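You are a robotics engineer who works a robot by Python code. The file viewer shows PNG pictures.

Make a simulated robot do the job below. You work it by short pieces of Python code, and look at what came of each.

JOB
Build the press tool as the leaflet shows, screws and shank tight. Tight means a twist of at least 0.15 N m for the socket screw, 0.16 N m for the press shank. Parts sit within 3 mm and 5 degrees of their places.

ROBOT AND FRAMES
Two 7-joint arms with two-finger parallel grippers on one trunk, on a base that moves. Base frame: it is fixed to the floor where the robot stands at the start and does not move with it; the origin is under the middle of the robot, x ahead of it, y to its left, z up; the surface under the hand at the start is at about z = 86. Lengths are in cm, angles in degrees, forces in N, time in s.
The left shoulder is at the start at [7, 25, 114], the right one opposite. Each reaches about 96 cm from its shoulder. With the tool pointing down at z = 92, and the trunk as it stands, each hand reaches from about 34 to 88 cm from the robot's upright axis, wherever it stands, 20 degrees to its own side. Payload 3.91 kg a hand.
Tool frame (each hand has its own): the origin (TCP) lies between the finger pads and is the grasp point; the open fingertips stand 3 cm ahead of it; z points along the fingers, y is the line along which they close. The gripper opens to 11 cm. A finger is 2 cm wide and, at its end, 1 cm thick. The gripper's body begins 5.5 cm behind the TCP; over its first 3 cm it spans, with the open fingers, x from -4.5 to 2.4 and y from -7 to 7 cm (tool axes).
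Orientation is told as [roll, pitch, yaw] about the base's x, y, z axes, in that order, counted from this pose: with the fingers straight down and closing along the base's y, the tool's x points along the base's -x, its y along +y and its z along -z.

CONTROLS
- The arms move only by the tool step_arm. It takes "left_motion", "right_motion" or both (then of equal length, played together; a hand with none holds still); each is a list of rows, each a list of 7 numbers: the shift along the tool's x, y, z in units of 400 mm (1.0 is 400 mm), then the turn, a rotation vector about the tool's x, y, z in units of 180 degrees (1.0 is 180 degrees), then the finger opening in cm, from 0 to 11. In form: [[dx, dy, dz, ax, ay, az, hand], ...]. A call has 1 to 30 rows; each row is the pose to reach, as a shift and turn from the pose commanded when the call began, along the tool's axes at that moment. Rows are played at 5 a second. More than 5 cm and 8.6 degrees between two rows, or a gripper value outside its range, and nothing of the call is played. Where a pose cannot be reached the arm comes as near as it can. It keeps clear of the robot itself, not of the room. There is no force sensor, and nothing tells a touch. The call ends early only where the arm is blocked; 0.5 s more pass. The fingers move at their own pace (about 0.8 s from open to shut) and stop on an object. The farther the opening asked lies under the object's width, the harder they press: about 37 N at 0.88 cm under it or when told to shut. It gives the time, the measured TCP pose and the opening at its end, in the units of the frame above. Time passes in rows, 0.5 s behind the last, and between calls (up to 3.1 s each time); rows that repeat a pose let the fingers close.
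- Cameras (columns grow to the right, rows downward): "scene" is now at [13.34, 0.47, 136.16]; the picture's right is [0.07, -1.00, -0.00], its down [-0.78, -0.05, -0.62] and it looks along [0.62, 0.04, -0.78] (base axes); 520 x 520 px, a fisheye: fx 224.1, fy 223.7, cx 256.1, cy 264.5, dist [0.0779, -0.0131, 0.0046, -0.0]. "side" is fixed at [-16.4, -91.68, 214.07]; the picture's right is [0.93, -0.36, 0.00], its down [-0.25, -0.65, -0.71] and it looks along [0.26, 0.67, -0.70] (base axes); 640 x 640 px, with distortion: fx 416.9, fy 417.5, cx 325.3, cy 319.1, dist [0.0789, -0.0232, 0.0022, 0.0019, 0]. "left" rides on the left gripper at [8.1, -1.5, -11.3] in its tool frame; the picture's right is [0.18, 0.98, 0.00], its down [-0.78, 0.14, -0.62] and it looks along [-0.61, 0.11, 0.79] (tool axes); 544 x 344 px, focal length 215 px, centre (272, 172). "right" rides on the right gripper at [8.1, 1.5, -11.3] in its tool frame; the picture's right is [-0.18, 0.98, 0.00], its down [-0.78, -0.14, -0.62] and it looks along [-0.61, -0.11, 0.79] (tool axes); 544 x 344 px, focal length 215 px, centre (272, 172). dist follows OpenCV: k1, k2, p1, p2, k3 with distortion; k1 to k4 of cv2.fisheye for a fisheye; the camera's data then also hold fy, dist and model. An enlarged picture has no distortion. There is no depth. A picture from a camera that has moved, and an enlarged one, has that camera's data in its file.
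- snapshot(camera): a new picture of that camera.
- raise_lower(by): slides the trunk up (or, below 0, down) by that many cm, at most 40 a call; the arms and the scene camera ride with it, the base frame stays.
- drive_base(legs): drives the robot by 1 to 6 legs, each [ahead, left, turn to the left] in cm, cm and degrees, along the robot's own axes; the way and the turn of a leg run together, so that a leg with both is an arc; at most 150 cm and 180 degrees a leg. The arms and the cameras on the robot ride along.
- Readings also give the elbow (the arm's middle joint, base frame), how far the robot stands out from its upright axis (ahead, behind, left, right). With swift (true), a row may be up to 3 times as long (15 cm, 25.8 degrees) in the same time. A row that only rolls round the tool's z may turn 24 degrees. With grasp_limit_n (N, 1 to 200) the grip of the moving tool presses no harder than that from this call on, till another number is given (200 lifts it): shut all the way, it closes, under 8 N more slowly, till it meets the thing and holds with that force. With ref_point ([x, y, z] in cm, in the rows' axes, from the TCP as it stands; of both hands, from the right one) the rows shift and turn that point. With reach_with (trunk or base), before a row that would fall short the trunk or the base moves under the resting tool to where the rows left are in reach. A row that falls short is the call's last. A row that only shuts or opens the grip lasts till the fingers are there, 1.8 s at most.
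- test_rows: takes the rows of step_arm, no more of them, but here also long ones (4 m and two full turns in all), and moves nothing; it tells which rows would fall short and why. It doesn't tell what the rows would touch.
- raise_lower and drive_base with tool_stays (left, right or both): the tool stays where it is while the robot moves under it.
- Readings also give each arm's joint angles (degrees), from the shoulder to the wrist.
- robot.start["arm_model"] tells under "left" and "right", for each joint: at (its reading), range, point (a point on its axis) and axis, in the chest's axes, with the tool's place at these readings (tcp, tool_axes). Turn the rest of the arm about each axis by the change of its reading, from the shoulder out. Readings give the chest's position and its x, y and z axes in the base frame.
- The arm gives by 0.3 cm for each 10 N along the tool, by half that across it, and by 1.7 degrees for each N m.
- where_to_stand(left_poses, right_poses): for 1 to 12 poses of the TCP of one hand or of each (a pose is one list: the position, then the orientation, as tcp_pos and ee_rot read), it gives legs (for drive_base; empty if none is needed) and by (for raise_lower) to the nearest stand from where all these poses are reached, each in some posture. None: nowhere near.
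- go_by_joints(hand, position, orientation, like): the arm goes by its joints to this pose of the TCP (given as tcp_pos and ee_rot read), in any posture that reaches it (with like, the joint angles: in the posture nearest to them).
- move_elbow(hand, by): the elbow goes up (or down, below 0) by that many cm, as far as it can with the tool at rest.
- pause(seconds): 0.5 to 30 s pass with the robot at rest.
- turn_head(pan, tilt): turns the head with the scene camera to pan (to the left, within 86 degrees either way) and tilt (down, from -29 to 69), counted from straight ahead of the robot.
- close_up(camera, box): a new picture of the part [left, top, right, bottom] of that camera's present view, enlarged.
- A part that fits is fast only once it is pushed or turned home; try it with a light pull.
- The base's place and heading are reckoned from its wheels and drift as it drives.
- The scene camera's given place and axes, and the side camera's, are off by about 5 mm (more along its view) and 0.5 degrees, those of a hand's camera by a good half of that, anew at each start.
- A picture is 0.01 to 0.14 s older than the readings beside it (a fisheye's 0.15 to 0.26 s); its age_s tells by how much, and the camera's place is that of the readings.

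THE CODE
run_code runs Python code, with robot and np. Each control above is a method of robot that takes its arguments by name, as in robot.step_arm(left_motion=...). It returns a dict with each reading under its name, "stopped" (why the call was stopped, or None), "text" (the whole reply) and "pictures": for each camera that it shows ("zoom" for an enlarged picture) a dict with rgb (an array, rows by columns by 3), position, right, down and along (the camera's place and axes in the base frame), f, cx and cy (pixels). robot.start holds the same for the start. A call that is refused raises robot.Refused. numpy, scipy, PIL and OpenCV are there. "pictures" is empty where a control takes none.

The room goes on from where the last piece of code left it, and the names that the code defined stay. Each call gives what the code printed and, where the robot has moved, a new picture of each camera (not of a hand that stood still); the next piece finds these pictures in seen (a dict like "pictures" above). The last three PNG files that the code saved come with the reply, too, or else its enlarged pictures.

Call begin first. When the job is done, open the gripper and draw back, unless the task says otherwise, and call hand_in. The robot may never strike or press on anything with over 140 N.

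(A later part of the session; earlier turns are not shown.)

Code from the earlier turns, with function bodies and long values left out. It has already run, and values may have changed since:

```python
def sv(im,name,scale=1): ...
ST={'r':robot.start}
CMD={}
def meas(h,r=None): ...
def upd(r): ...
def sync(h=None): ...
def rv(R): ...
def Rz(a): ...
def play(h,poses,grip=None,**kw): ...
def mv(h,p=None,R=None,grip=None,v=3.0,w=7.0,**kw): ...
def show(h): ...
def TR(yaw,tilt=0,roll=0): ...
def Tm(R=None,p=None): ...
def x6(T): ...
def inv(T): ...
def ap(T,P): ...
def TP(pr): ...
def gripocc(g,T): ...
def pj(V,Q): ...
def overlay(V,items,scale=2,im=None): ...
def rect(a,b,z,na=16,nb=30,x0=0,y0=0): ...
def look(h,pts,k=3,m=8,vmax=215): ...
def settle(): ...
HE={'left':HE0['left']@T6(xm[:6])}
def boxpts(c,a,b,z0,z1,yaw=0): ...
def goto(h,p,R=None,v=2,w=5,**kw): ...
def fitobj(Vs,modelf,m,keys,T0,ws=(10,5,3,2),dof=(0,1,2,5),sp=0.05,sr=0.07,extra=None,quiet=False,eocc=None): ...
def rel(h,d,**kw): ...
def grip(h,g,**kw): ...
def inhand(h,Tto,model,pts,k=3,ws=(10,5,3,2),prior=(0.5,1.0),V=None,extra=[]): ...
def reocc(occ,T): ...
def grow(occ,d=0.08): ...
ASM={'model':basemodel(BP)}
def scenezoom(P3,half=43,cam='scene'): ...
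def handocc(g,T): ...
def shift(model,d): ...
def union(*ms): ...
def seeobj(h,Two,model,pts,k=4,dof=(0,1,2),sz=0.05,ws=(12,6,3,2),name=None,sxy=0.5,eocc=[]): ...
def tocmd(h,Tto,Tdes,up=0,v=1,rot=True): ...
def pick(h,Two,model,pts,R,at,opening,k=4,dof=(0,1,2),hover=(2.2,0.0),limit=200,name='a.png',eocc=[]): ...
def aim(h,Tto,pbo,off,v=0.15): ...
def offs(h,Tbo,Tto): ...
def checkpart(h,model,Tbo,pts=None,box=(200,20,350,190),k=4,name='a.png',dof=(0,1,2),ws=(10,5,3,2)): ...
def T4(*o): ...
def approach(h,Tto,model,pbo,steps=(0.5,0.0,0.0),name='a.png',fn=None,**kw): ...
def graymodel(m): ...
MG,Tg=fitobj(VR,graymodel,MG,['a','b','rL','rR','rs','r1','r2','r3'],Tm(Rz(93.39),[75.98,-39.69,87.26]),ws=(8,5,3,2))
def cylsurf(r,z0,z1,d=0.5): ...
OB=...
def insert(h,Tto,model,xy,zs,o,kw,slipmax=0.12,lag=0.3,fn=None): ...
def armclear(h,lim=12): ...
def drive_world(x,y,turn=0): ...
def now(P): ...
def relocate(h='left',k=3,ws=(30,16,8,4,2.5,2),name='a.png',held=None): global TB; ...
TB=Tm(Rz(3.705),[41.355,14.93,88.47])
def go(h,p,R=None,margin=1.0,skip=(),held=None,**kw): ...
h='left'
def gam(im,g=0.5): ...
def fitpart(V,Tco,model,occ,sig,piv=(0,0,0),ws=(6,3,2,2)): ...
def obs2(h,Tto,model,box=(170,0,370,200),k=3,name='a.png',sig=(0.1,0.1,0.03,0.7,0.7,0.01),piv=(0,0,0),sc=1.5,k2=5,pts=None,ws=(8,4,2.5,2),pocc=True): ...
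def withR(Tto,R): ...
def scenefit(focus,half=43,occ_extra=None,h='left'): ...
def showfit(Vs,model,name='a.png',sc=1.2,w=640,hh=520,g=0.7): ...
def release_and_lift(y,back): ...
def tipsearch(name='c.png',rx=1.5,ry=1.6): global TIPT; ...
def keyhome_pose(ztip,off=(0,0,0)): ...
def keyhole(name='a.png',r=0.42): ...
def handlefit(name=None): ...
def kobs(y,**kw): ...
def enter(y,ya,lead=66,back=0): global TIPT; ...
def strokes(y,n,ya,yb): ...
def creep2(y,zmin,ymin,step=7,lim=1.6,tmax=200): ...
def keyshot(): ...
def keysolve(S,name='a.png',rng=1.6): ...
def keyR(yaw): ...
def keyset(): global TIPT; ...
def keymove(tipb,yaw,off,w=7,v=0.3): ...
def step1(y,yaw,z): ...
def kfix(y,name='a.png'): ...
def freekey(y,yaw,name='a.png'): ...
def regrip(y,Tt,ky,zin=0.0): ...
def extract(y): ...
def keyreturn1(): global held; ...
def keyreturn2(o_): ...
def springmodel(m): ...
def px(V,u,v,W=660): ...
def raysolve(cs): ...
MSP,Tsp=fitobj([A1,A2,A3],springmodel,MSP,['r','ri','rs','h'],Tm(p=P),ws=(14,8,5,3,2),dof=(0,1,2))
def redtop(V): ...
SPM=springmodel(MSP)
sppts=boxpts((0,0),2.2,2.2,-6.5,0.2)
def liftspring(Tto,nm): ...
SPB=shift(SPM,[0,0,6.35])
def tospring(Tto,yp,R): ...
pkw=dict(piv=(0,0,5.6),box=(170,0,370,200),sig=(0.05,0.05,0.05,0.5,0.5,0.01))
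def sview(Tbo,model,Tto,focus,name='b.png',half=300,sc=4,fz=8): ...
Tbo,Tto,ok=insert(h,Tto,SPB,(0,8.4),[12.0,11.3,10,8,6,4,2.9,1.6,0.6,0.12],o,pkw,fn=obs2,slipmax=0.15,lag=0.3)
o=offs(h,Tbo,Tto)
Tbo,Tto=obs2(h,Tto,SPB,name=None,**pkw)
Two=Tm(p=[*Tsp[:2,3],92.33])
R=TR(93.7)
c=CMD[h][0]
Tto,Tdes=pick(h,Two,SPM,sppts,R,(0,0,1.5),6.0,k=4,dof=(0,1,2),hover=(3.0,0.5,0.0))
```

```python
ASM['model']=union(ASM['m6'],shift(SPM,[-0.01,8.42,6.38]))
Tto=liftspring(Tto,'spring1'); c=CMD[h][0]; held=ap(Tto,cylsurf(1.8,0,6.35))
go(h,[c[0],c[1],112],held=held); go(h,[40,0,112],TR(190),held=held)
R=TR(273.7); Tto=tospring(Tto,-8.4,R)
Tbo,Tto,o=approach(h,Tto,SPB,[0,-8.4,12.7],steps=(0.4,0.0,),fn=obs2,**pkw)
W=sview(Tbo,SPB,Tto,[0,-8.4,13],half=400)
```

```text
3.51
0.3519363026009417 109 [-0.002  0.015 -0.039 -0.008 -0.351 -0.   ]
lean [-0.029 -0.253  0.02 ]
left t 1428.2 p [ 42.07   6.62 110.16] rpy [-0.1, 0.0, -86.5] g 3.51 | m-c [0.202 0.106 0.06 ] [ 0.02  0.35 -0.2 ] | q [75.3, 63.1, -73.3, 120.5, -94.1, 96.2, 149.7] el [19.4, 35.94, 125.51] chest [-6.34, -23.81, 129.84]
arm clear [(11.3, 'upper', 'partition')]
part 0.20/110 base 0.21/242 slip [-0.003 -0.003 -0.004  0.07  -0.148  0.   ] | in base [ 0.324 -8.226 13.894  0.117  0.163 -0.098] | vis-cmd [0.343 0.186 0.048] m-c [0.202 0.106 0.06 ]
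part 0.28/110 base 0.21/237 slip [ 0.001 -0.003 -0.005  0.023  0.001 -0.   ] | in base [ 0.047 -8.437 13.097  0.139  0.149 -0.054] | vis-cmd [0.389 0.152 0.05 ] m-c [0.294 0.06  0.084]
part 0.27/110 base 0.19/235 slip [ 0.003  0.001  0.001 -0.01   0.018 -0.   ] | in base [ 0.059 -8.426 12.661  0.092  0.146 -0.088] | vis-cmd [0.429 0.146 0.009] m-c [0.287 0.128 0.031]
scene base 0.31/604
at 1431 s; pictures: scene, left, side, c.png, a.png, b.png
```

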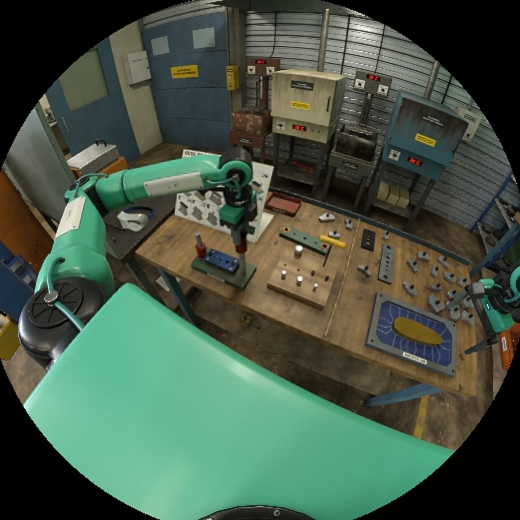

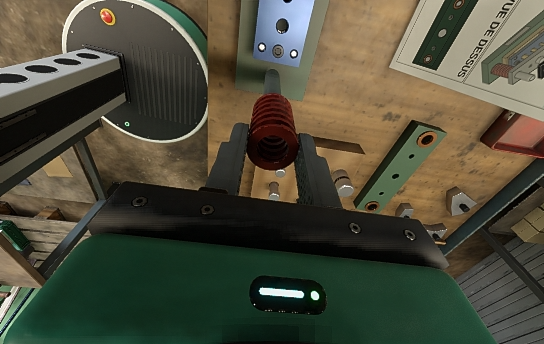

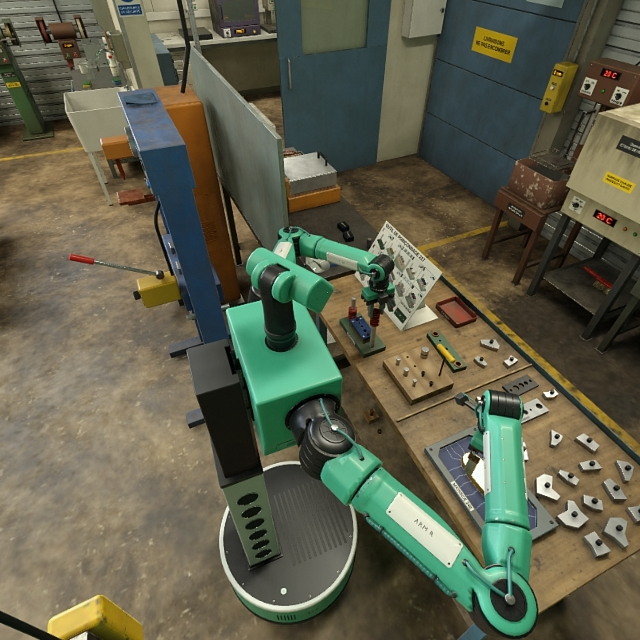

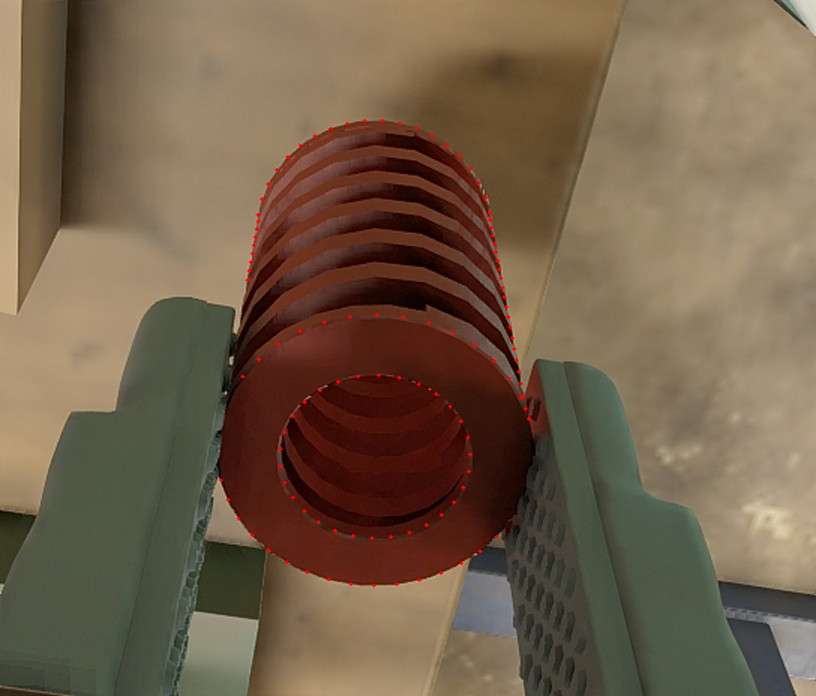

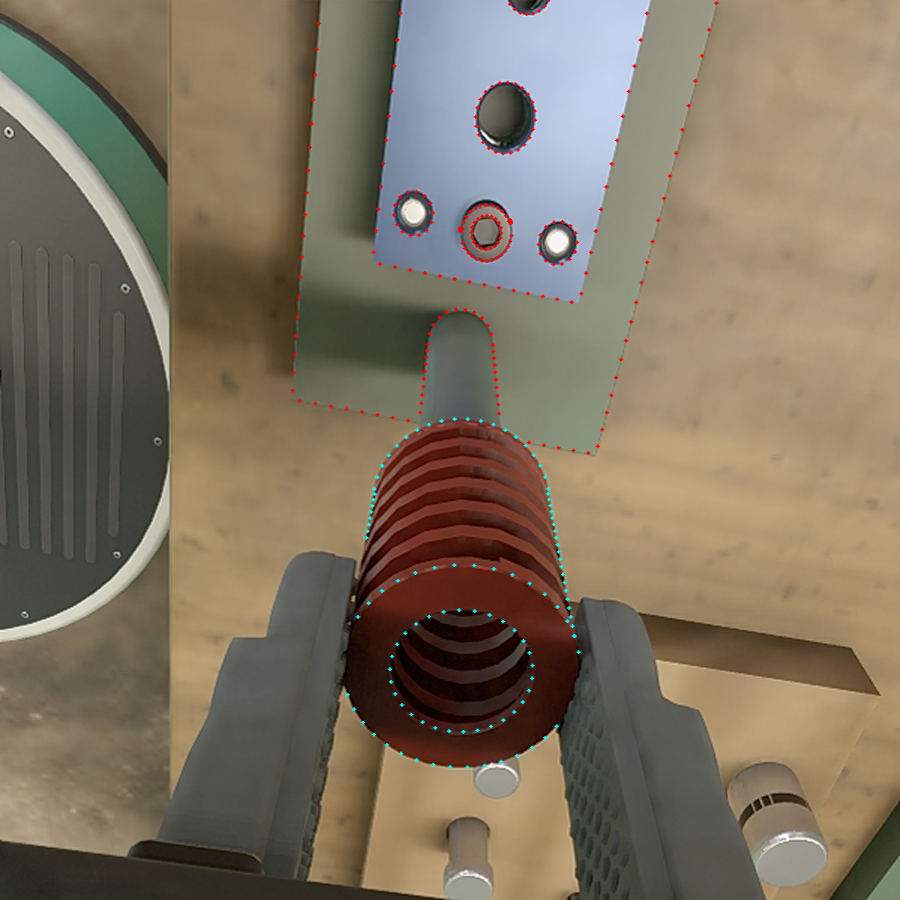

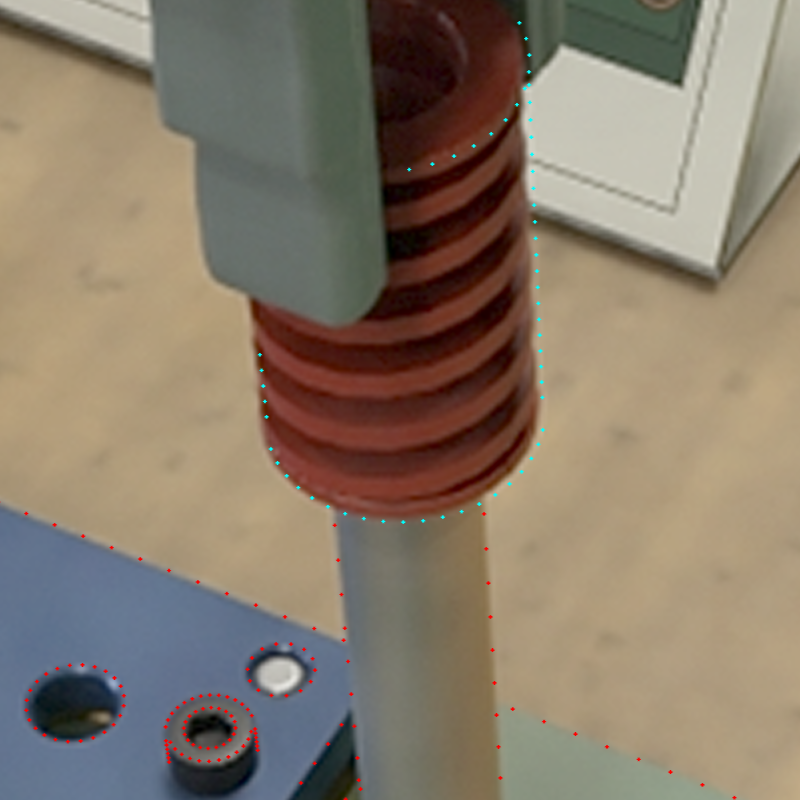

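```python
Tbo,Tto,ok=insert(h,Tto,SPB,(0,-8.43),[12.0,11.3,10,8,6,4,2.9,1.6,0.6,0.12],o,pkw,fn=obs2,slipmax=0.15,lag=0.3); print(ok); show(h)
if ok:
    o=offs(h,Tbo,Tto); aim(h,Tto,[0,-8.4,-0.05],o); Tbo,Tto=obs2(h,Tto,SPB,name=None,**pkw)
    print(grip(h,5.5)); rel(h,[0,0,3],v=0.8); rel(h,[0,0,6],v=1.5); settle()
    TsR=checkpart(h,SPM,Tm(p=[0,-8.4,6.35]),box=(200,20,350,190),name='b.png')
    W=scenezoom(ap(TB,[0,0,5]),half=40); sv(gam(W['rgb'],0.7),'c.png',1.7)
```

```text
part 0.23/110 base 0.21/232 slip [-0.001  0.003  0.005 -0.015  0.018 -0.   ] | in base [-0.05  -8.4   11.983  0.088  0.183 -0.087] | vis-cmd [0.353 0.181 0.008] m-c [0.256 0.147 0.052]
part 0.23/110 base 0.21/231 slip [ 0.006 -0.005 -0.004  0.03   0.033  0.   ] | in base [-0.04  -8.39  11.34   0.032  0.092 -0.095] | vis-cmd [0.34  0.206 0.062] m-c [0.273 0.088 0.176]
part 0.24/110 base 0.28/224 slip [-0.004 -0.006 -0.008  0.031 -0.085 -0.   ] | in base [-0.035 -8.457  9.996  0.187  0.142 -0.116] | vis-cmd [0.366 0.124 0.043] m-c [0.375 0.116 0.074]
part 0.26/110 base 0.28/215 slip [ 0.003 -0.002 -0.002  0.017  0.024  0.   ] | in base [-0.048 -8.509  7.979  0.185  0.066 -0.122] | vis-cmd [0.346 0.07  0.022] m-c [0.28  0.053 0.098]
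part 0.24/110 base 0.31/210 slip [-0.005  0.004 -0.001 -0.008 -0.015  0.   ] | in base [-0.06  -8.482  5.993  0.161  0.129 -0.081] | vis-cmd [0.347 0.096 0.025] m-c [0.201 0.034 0.107]
part 0.21/81 base 0.32/210 slip [ 0.011 -0.017  0.014  0.25   0.147 -0.   ] | in base [-0.074 -8.432  3.932  0.429  0.186 -0.089] | vis-cmd [ 0.319  0.139 -0.054] m-c [ 0.168  0.017 -0.007]
part 0.28/81 base 0.26/198 slip [-0.001 -0.005 -0.014  0.037 -0.056 -0.   ] | in base [-0.056 -8.409  2.985  0.435  0.201 -0.065] | vis-cmd [0.336 0.175 0.087] m-c [0.194 0.204 0.046]
part 0.26/75 base 0.27/195 slip [ 0.004 -0.008 -0.009  0.003 -0.019  0.   ] | in base [-0.051 -8.504  1.581  0.489  0.108 -0.067] | vis-cmd [0.336 0.079 0.027] m-c [ 0.288 -0.037  0.011]
part 0.25/71 base 0.33/195 slip [-0.002  0.002 -0.004  0.091  0.023 -0.   ] | in base [-0.042 -8.518  0.6    0.499  0.191 -0.13 ] | vis-cmd [0.364 0.059 0.037] m-c [ 0.224 -0.084  0.157]
part 0.28/62 base 0.35/195 slip [ 0.003 -0.011 -0.009 -0.092 -0.115  0.   ] | in base [-0.006 -8.507  0.054  0.443  0.091 -0.114] | vis-cmd [ 0.381  0.098 -0.022] m-c [ 0.369  0.026 -0.085]
True
left t 1456.3 p [41.86  6.34 96.28] rpy [-0.1, 0.0, -86.5] g 3.48 | m-c [ 0.369  0.026 -0.085] [ 0.02  0.35 -0.2 ] | q [63.4, 61.4, -81.0, 116.7, -108.0, 82.6, 149.0] el [18.82, 35.42, 120.9] chest [-6.33, -23.94, 129.98]
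part 0.26/64 base 0.32/195 slip [-0.004  0.004 -0.004  0.155  0.029 -0.   ] | in base [-0.048 -8.444 -0.037  0.565  0.1   -0.114] | vis-cmd [ 0.341  0.037 -0.005] m-c [ 0.32  -0.05  -0.031]
5.47
base 0.31/200 part 0.35/105 in base [-0.056 -8.425  6.371  0.     0.     0.   ]
at 1462 s; pictures: scene, left, side, a.png, b.png, c.png
```

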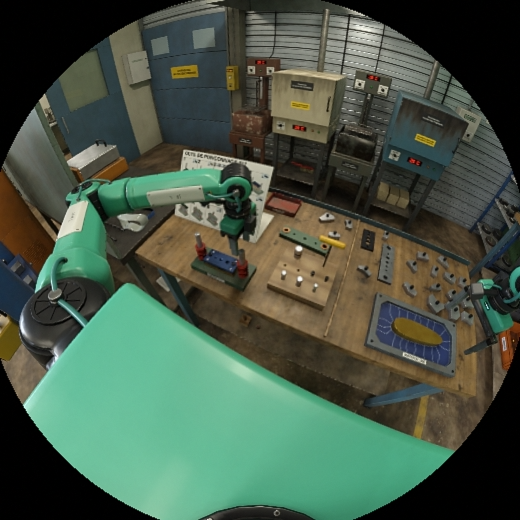

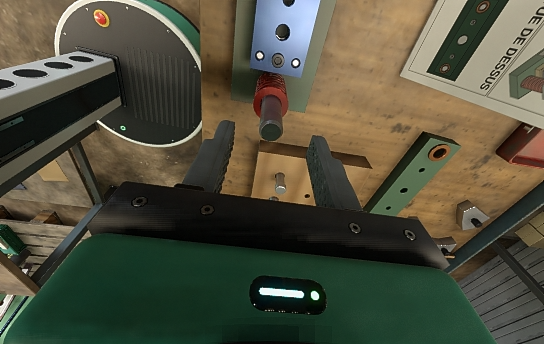

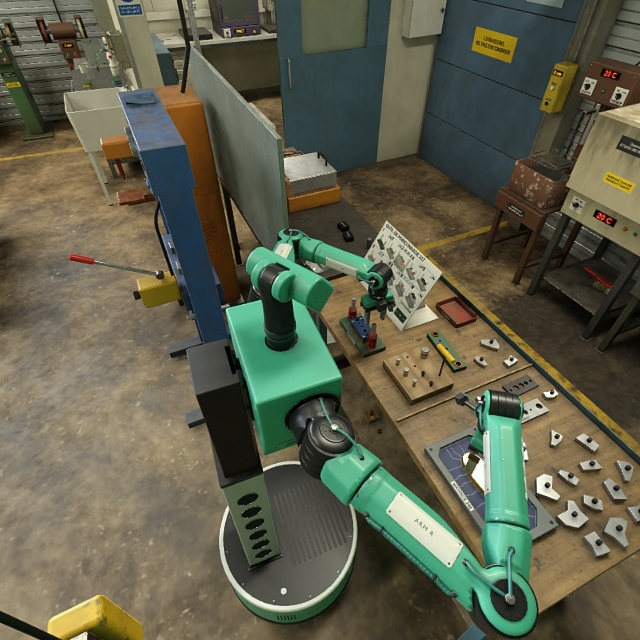

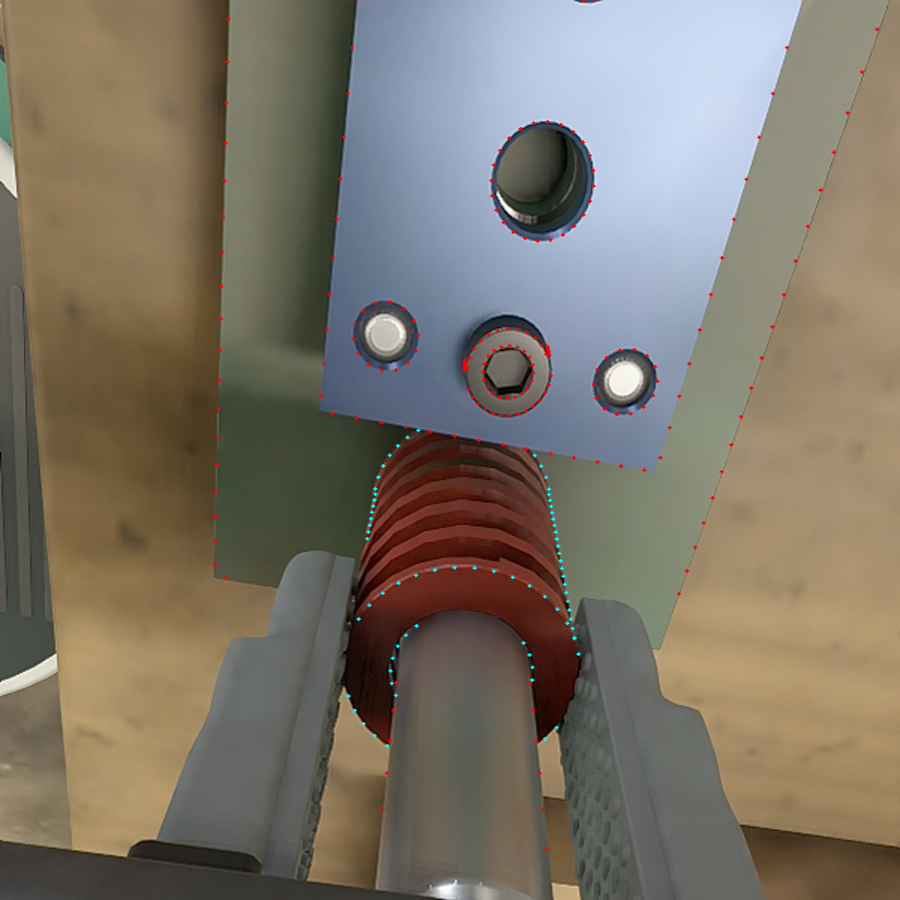

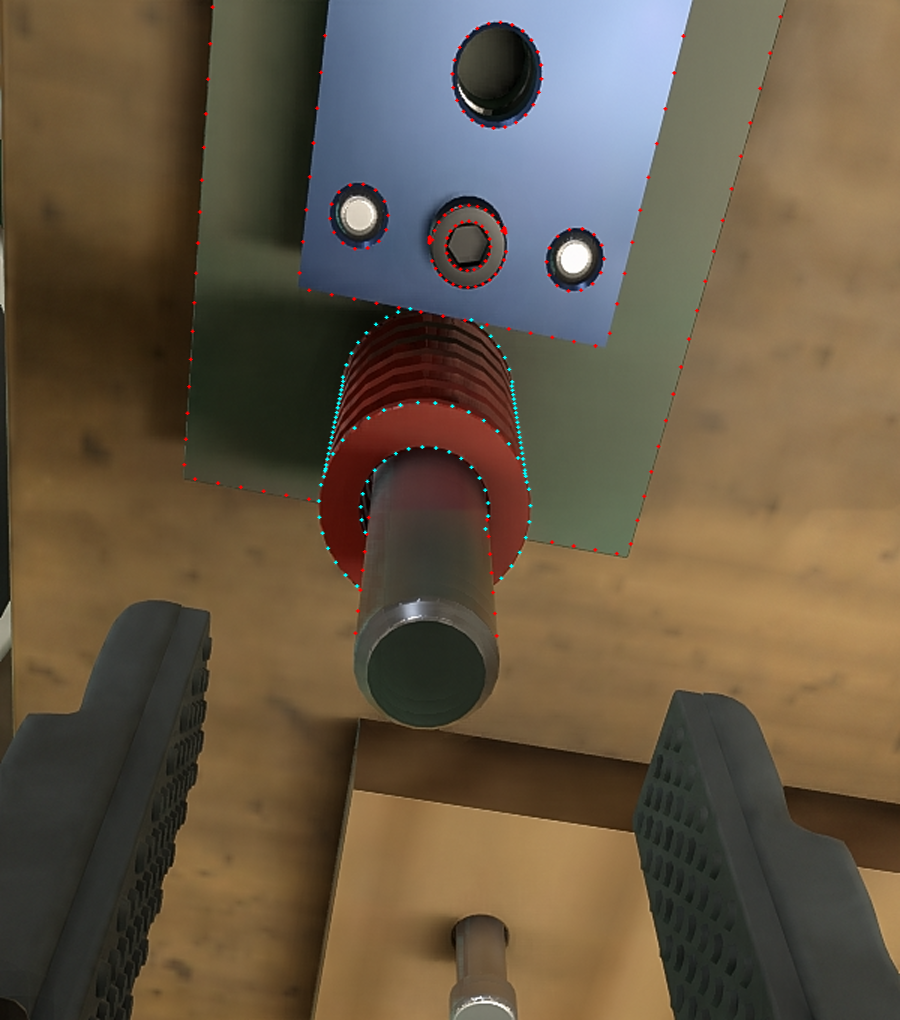

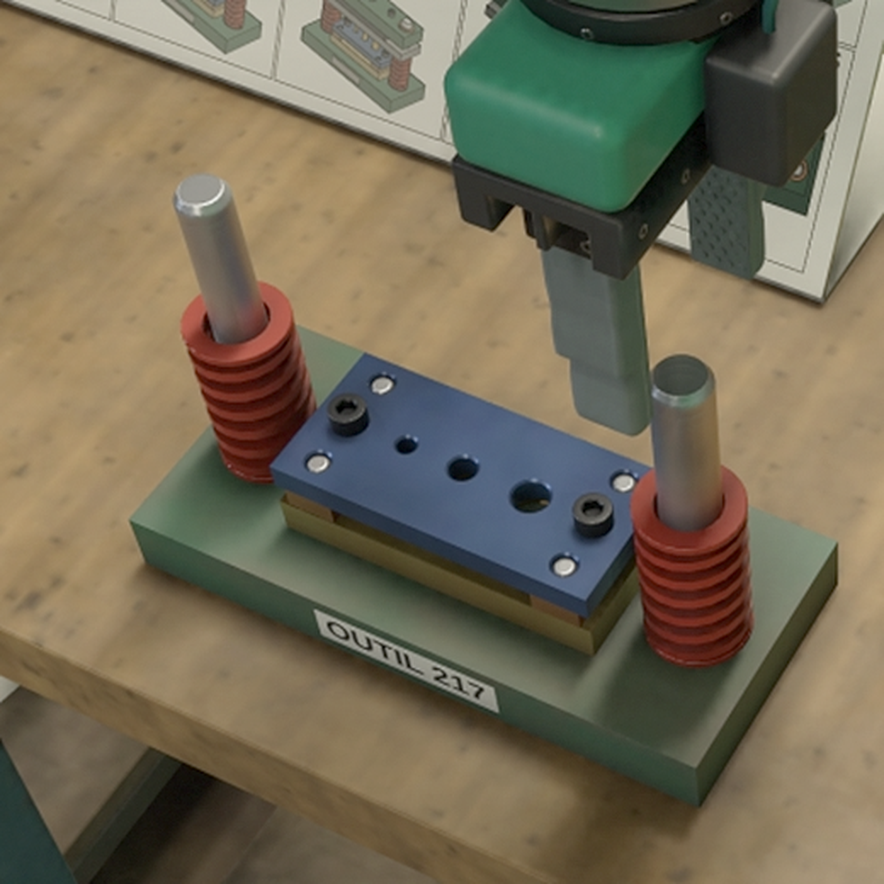

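```python
ASM['model']=union(ASM['model'],shift(SPM,[-0.05,-8.42,6.38])); ASM['m7']=ASM['model']
c=CMD[h][0]; go(h,[c[0],c[1],110]); go(h,[45,0,110],TR(183.4),grip=8)
upd(robot.turn_head(pan=-70,tilt=45)); s=robot.snapshot(camera='scene')['pictures']['scene']; sv(s['rgb'],'a.png',2)
upd(robot.turn_head(pan=0,tilt=52))
print(MG, x6(Tg))
print(robot.where_to_stand(left_poses=[[76,-39.6,89.5,0,0,-176.6],[76,-39.6,100,0,0,-176.6]])['text'])
print(robot.where_to_stand(left_poses=[[85,-29,89,0,0,-176.6],[85,-29,100,0,0,-176.6]])['text'])
print(ST['r']['stands out'],ST['r']['right_elbow'])
```

```text
{'a': np.float64(2.7871182313654237), 'b': np.float64(10.204662038141723), 't': 1.2, 'rL': np.float64(0.9650262174256053), 'rR': np.float64(1.0785735678101882), 'ys': 4.7, 'rs': np.float64(0.3956394883984685), 'y1': -2.3, 'y2': 0.3, 'y3': 2.5, 'r1': np.float64(0.8800516985834526), 'r2': np.float64(0.7254083191198498), 'r3': np.float64(0.5722187759839894)} [ 75.978 -39.689  87.273   0.      0.     93.377]
legs: [[15.0, -15.0, 0.0], [0.0, 0.0, -15.0]]
by: -10.0
legs: [[15.0, -7.5, 0.0], [0.0, 0.0, -30.0]]
by: -10.0
[62.8, 29.0, 62.9, 68.3] [18.73, -84.43, 125.79]
at 1471 s; pictures: scene, left, side, a.png
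```

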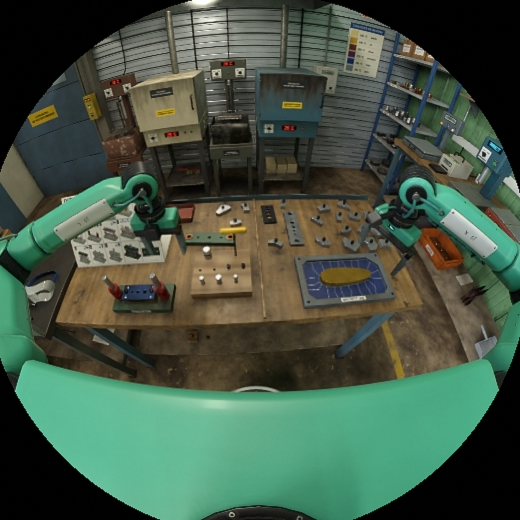

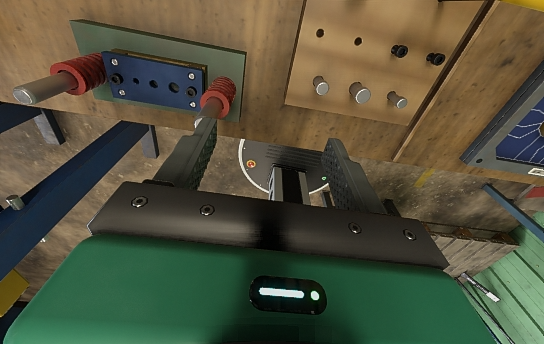

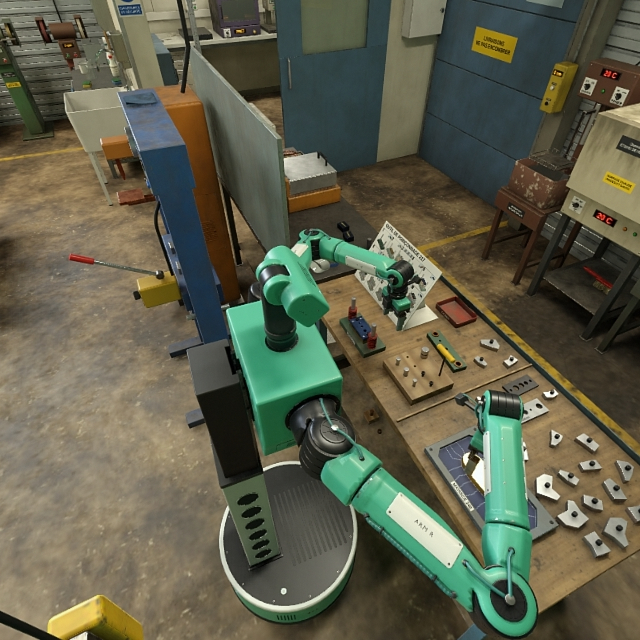

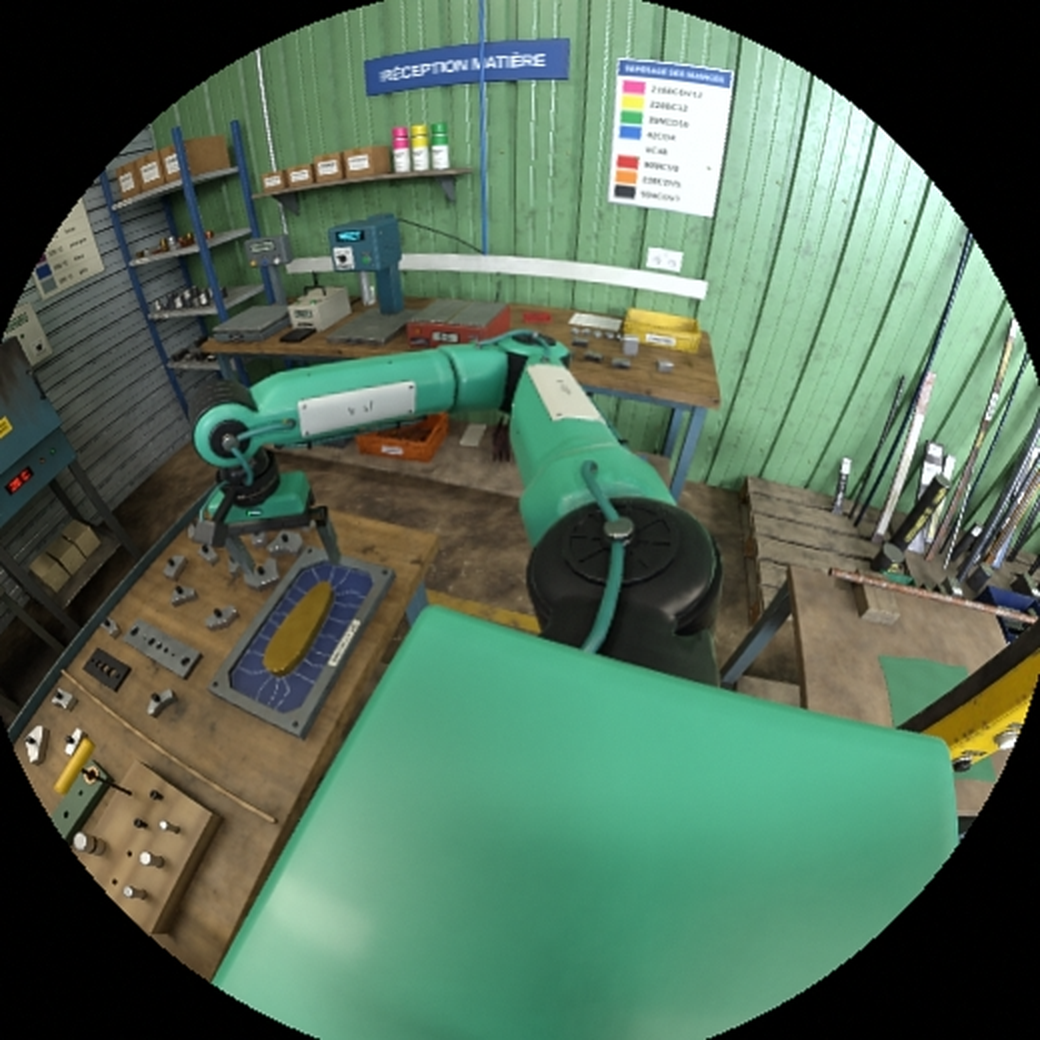

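```python
go(h,[45,0,115]); drive_world(7,-45); settle(); sync(); R=TR(183.4)
Tg1=Tm(Rz(93.38+0.24),now(Tg[:3,3])); GM=graymodel(MG); gpts=boxpts((0,0),3.2,10.6,-1.3,0)
go(h,[74,-39.4,108],R); armclear(h); go(h,[72,-39.4,100],TR(183.4,10)); settle(); show(h); armclear(h); G1=look(h,ap(Tg1,gpts),3)
go(h,[76,-38,102],TR(100,0)); settle(); G2=look(h,ap(Tg1,gpts),3)
go(h,[76,-42,98],TR(95,-20)); settle(); G3=look(h,ap(Tg1,gpts),3); show(h)
def graymodel2(m):
    pr,oc=graymodel(m); return pr+rect(m['a'],m['b'],-m['t'],12,36),oc
MG2,Tg1=fitobj([G1,G2,G3],graymodel2,MG,['a','b','t','rL','rR','r1','r2','r3','rs'],Tg1,ws=(20,12,6,3,2))
showfit([G1,G2,G3],graymodel2(MG2),w=660,hh=600)
```

```text
robot [7.01, -44.01, 0.4] L [59.15, -19.92, 115.08] [39.99, 11.41, 127.02] R [55.08, -74.77, 112.92] [33.05, -104.24, 126.07]
arm clear []
left t 1480.3 p [ 71.93 -39.49 100.12] rpy [0.0, 10.2, -176.7] g 7.99 | m-c [-0.07 -0.09  0.12] [ 0.01 -0.2  -0.1 ] | q [75.6, 20.3, -85.6, 86.6, -113.2, 84.8, 69.3] el [50.61, -6.78, 120.59] chest [7.75, -44.21, 129.86]
arm clear [(11.2, 'fore', 'key')]
left t 1487.3 p [ 76.05 -42.12  98.07] rpy [0.0, -19.7, 95.1] g 7.99 | m-c [ 0.05 -0.12  0.07] [-0.3  -0.03  0.1 ] | q [81.3, 1.0, -97.7, 55.2, -102.8, 95.7, -29.9] el [53.81, -19.82, 123.64] chest [7.8, -44.23, 129.77]
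med 0.22 n [180, 266, 266] pose [ 76.301 -39.42   87.367   0.      0.     93.618] {'a': 2.775, 'b': 10.18, 't': 1.936, 'rL': 0.976, 'rR': 1.101, 'r1': 0.896, 'r2': 0.737, 'r3': 0.581, 'rs': 0.412}
at 1487 s; pictures: scene, right, left, side, a.png
```

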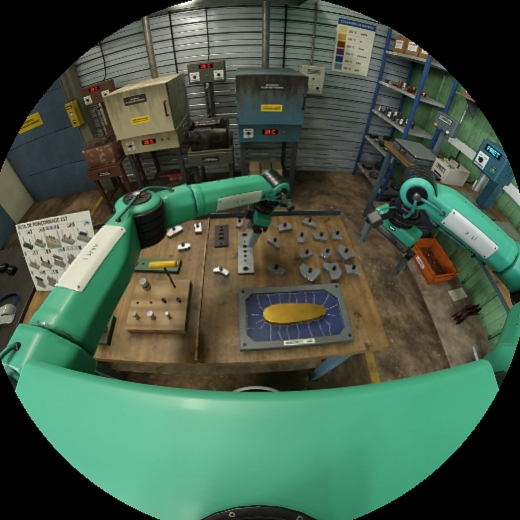

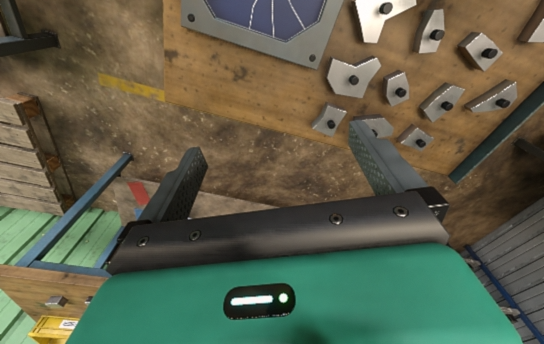

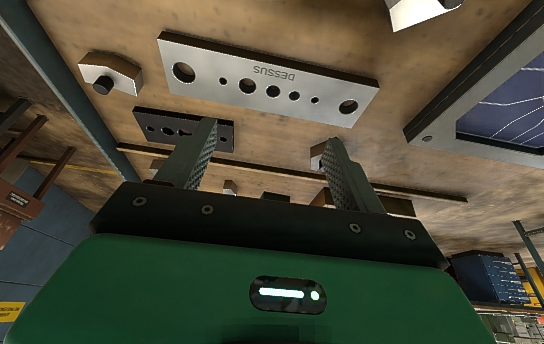

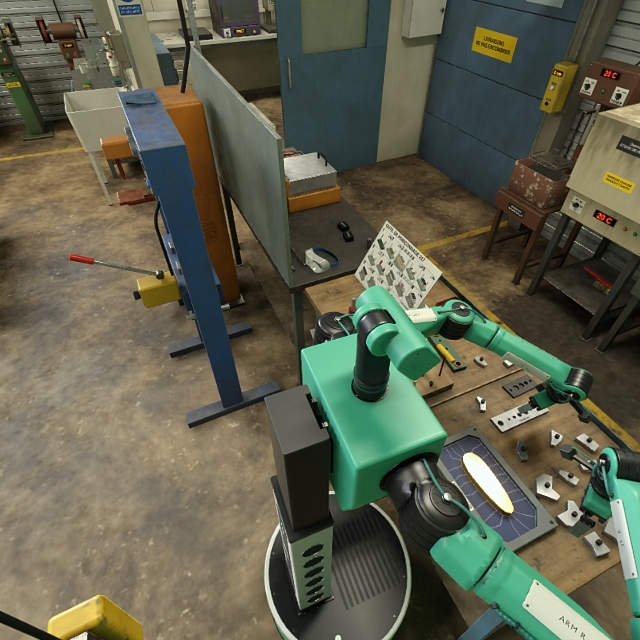

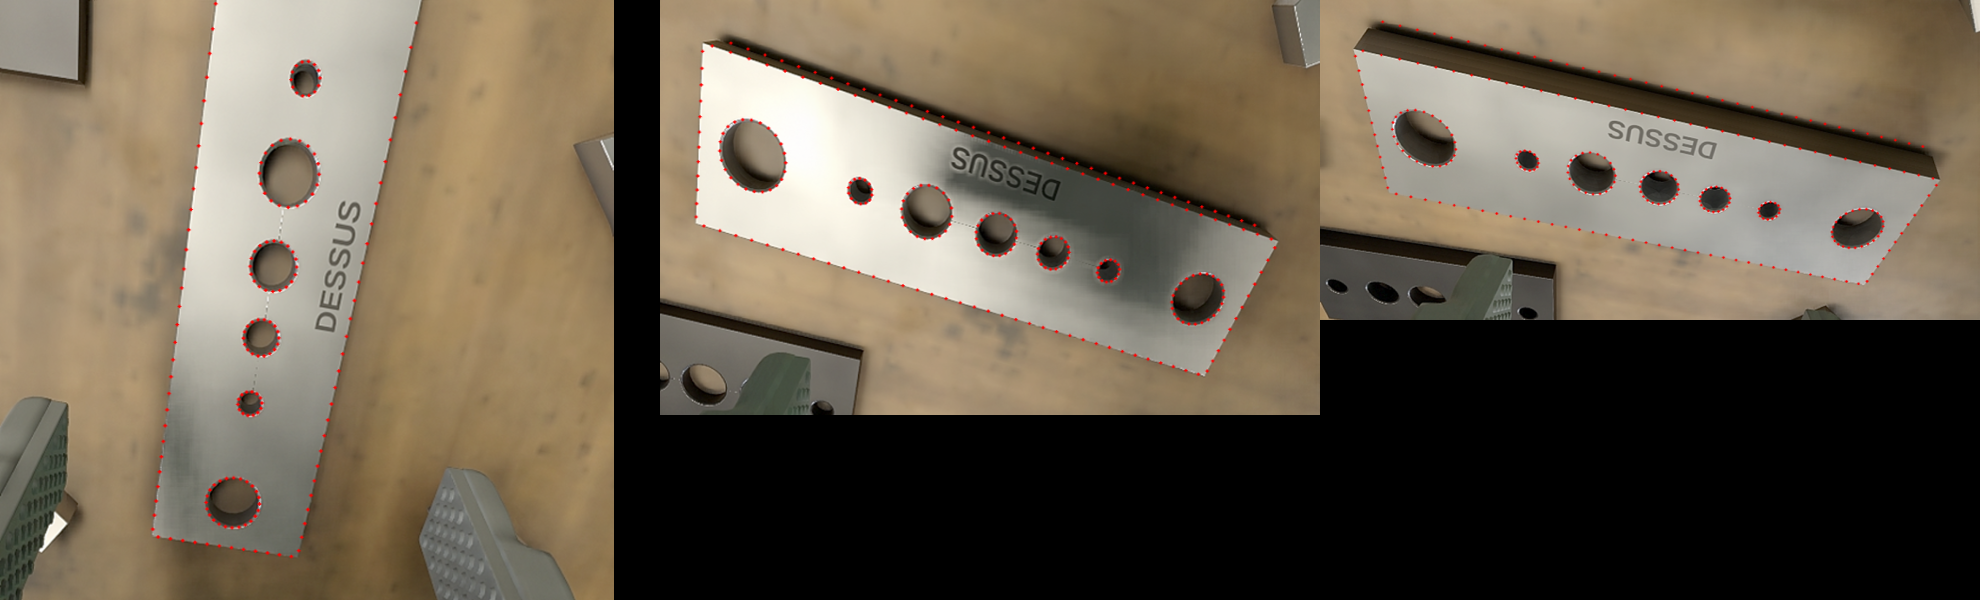

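```python
import inspect
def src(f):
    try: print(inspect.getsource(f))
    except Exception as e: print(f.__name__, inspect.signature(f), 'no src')
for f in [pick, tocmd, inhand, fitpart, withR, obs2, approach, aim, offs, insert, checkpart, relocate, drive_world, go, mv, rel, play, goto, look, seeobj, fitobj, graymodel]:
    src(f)
```

```text
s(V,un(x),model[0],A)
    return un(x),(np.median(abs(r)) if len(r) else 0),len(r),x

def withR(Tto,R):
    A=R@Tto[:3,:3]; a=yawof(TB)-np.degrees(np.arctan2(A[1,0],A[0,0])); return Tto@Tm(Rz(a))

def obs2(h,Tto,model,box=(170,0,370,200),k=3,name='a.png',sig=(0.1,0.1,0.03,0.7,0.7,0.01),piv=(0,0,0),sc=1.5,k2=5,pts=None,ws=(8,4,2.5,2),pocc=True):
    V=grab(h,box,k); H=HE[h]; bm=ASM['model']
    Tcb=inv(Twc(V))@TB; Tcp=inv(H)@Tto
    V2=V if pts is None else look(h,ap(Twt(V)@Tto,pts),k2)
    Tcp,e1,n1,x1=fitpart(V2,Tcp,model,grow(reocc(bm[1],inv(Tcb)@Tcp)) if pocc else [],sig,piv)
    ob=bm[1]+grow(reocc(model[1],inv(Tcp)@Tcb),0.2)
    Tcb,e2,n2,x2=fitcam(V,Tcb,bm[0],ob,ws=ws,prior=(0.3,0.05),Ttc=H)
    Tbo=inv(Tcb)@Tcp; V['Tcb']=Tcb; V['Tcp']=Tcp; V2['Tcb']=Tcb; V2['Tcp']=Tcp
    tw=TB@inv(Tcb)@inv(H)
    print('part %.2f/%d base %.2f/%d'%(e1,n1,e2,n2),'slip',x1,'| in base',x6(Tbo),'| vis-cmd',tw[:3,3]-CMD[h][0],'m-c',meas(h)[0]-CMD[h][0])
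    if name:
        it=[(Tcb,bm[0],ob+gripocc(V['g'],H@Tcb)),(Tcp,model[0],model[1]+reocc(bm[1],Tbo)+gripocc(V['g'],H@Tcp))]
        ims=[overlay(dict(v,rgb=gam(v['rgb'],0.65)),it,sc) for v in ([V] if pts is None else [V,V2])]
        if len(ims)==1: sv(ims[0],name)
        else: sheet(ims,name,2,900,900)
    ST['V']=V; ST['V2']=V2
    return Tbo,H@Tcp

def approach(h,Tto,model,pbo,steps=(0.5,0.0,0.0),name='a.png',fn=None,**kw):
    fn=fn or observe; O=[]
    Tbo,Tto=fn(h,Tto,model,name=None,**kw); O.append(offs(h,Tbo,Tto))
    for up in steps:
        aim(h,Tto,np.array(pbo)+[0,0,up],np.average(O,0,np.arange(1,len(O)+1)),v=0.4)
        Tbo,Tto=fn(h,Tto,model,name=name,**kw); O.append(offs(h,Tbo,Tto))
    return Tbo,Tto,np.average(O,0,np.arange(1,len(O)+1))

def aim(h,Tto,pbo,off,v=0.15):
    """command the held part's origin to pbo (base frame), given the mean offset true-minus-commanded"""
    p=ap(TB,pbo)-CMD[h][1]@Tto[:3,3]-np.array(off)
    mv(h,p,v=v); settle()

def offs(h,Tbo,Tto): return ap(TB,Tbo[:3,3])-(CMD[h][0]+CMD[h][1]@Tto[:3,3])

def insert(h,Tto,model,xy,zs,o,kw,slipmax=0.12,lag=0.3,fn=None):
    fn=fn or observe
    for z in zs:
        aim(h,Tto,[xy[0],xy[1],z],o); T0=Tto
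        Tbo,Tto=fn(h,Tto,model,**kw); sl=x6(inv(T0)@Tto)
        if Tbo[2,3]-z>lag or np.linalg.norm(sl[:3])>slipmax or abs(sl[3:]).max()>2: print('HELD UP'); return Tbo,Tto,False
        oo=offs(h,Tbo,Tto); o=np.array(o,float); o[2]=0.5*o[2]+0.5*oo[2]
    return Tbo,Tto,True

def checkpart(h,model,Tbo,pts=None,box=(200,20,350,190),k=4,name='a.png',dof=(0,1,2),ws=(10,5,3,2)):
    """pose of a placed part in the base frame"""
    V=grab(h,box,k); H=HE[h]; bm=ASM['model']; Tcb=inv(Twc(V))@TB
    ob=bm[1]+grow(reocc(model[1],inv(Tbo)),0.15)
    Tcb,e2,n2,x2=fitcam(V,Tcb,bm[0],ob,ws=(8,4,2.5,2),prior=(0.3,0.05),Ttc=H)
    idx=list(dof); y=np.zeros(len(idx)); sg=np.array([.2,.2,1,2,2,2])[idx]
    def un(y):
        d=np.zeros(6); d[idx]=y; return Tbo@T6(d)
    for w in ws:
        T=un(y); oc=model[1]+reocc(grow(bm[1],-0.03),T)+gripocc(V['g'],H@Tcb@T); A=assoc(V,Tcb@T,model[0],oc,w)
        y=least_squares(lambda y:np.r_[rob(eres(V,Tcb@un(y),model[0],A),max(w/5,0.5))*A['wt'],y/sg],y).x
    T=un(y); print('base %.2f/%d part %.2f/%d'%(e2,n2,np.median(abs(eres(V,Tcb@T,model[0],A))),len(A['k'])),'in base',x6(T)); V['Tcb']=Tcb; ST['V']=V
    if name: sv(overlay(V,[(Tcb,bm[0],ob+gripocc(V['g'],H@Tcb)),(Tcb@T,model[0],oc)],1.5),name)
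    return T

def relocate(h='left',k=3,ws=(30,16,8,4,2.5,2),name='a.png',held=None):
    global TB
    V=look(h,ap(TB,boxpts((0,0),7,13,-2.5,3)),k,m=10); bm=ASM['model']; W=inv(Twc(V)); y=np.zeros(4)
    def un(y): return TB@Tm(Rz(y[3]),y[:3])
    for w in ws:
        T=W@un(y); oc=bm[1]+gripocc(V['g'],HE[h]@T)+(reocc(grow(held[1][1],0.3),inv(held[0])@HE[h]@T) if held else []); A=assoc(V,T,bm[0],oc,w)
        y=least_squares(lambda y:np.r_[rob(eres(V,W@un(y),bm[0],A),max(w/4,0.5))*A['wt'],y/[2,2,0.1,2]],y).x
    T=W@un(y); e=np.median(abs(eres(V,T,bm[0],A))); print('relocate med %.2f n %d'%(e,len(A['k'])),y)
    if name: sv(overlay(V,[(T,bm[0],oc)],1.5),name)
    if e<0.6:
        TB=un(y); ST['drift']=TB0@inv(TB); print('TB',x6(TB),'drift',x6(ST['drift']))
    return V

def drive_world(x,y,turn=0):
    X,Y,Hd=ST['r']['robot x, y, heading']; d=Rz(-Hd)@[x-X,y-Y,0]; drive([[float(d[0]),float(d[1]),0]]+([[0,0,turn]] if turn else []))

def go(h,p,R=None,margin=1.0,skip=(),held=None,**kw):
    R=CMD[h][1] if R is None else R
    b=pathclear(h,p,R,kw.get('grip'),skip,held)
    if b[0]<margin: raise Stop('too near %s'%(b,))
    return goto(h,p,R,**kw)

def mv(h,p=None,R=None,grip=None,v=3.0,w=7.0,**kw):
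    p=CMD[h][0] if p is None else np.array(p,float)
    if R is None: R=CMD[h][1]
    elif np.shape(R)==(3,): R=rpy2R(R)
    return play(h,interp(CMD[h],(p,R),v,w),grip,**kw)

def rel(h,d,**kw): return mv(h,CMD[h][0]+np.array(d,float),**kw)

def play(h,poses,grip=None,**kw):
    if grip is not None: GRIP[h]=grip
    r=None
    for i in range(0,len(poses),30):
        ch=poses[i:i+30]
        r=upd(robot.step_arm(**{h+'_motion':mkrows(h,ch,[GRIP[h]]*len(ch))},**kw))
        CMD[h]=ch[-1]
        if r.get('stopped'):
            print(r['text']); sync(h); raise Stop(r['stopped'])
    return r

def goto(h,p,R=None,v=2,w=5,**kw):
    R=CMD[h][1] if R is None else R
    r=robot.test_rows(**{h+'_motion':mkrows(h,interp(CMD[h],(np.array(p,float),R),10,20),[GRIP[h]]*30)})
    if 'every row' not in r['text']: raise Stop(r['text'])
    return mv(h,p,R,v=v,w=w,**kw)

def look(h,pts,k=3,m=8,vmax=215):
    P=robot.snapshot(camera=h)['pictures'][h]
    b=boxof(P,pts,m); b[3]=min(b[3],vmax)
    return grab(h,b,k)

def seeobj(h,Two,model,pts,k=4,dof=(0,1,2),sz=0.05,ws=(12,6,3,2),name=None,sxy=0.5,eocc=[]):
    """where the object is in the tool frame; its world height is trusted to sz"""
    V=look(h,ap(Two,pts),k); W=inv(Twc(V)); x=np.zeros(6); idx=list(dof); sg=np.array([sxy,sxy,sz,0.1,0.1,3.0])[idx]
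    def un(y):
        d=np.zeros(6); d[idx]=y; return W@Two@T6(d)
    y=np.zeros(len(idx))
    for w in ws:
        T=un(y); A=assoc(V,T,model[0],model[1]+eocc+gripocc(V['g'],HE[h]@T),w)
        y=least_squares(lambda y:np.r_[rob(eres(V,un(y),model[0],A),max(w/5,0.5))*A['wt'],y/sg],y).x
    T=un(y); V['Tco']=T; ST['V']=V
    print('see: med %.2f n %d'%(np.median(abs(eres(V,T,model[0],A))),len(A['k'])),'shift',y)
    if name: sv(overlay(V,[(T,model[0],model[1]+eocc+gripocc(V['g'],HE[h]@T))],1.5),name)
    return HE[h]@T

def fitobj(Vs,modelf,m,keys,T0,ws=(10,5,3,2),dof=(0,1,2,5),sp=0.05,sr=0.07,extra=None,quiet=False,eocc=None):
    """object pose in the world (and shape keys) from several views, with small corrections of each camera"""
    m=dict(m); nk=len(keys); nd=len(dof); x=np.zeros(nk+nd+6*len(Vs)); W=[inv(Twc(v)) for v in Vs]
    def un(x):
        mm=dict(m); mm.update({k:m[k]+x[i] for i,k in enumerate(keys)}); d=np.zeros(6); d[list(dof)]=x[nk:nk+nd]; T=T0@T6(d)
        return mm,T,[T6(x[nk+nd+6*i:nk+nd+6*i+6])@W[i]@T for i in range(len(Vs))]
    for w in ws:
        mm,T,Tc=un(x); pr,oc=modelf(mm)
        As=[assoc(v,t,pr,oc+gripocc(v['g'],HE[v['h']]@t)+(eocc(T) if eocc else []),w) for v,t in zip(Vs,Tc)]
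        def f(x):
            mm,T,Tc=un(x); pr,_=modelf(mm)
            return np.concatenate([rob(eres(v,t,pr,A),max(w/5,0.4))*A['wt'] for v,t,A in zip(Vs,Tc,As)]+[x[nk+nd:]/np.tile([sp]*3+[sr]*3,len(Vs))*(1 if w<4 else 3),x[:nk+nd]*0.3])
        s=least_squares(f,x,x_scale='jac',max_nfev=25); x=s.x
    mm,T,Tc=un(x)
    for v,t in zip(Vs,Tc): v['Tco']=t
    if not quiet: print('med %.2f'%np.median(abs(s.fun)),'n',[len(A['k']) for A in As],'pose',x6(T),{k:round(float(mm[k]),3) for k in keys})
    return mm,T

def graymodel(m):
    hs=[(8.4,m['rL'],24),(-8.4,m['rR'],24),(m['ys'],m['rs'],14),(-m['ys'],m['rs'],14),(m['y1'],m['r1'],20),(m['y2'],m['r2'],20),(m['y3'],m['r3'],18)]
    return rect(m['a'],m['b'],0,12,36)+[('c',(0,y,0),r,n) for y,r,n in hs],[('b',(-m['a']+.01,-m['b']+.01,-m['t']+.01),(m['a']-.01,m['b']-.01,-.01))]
at 1487 s; pictures: none, as the robot has not moved
```

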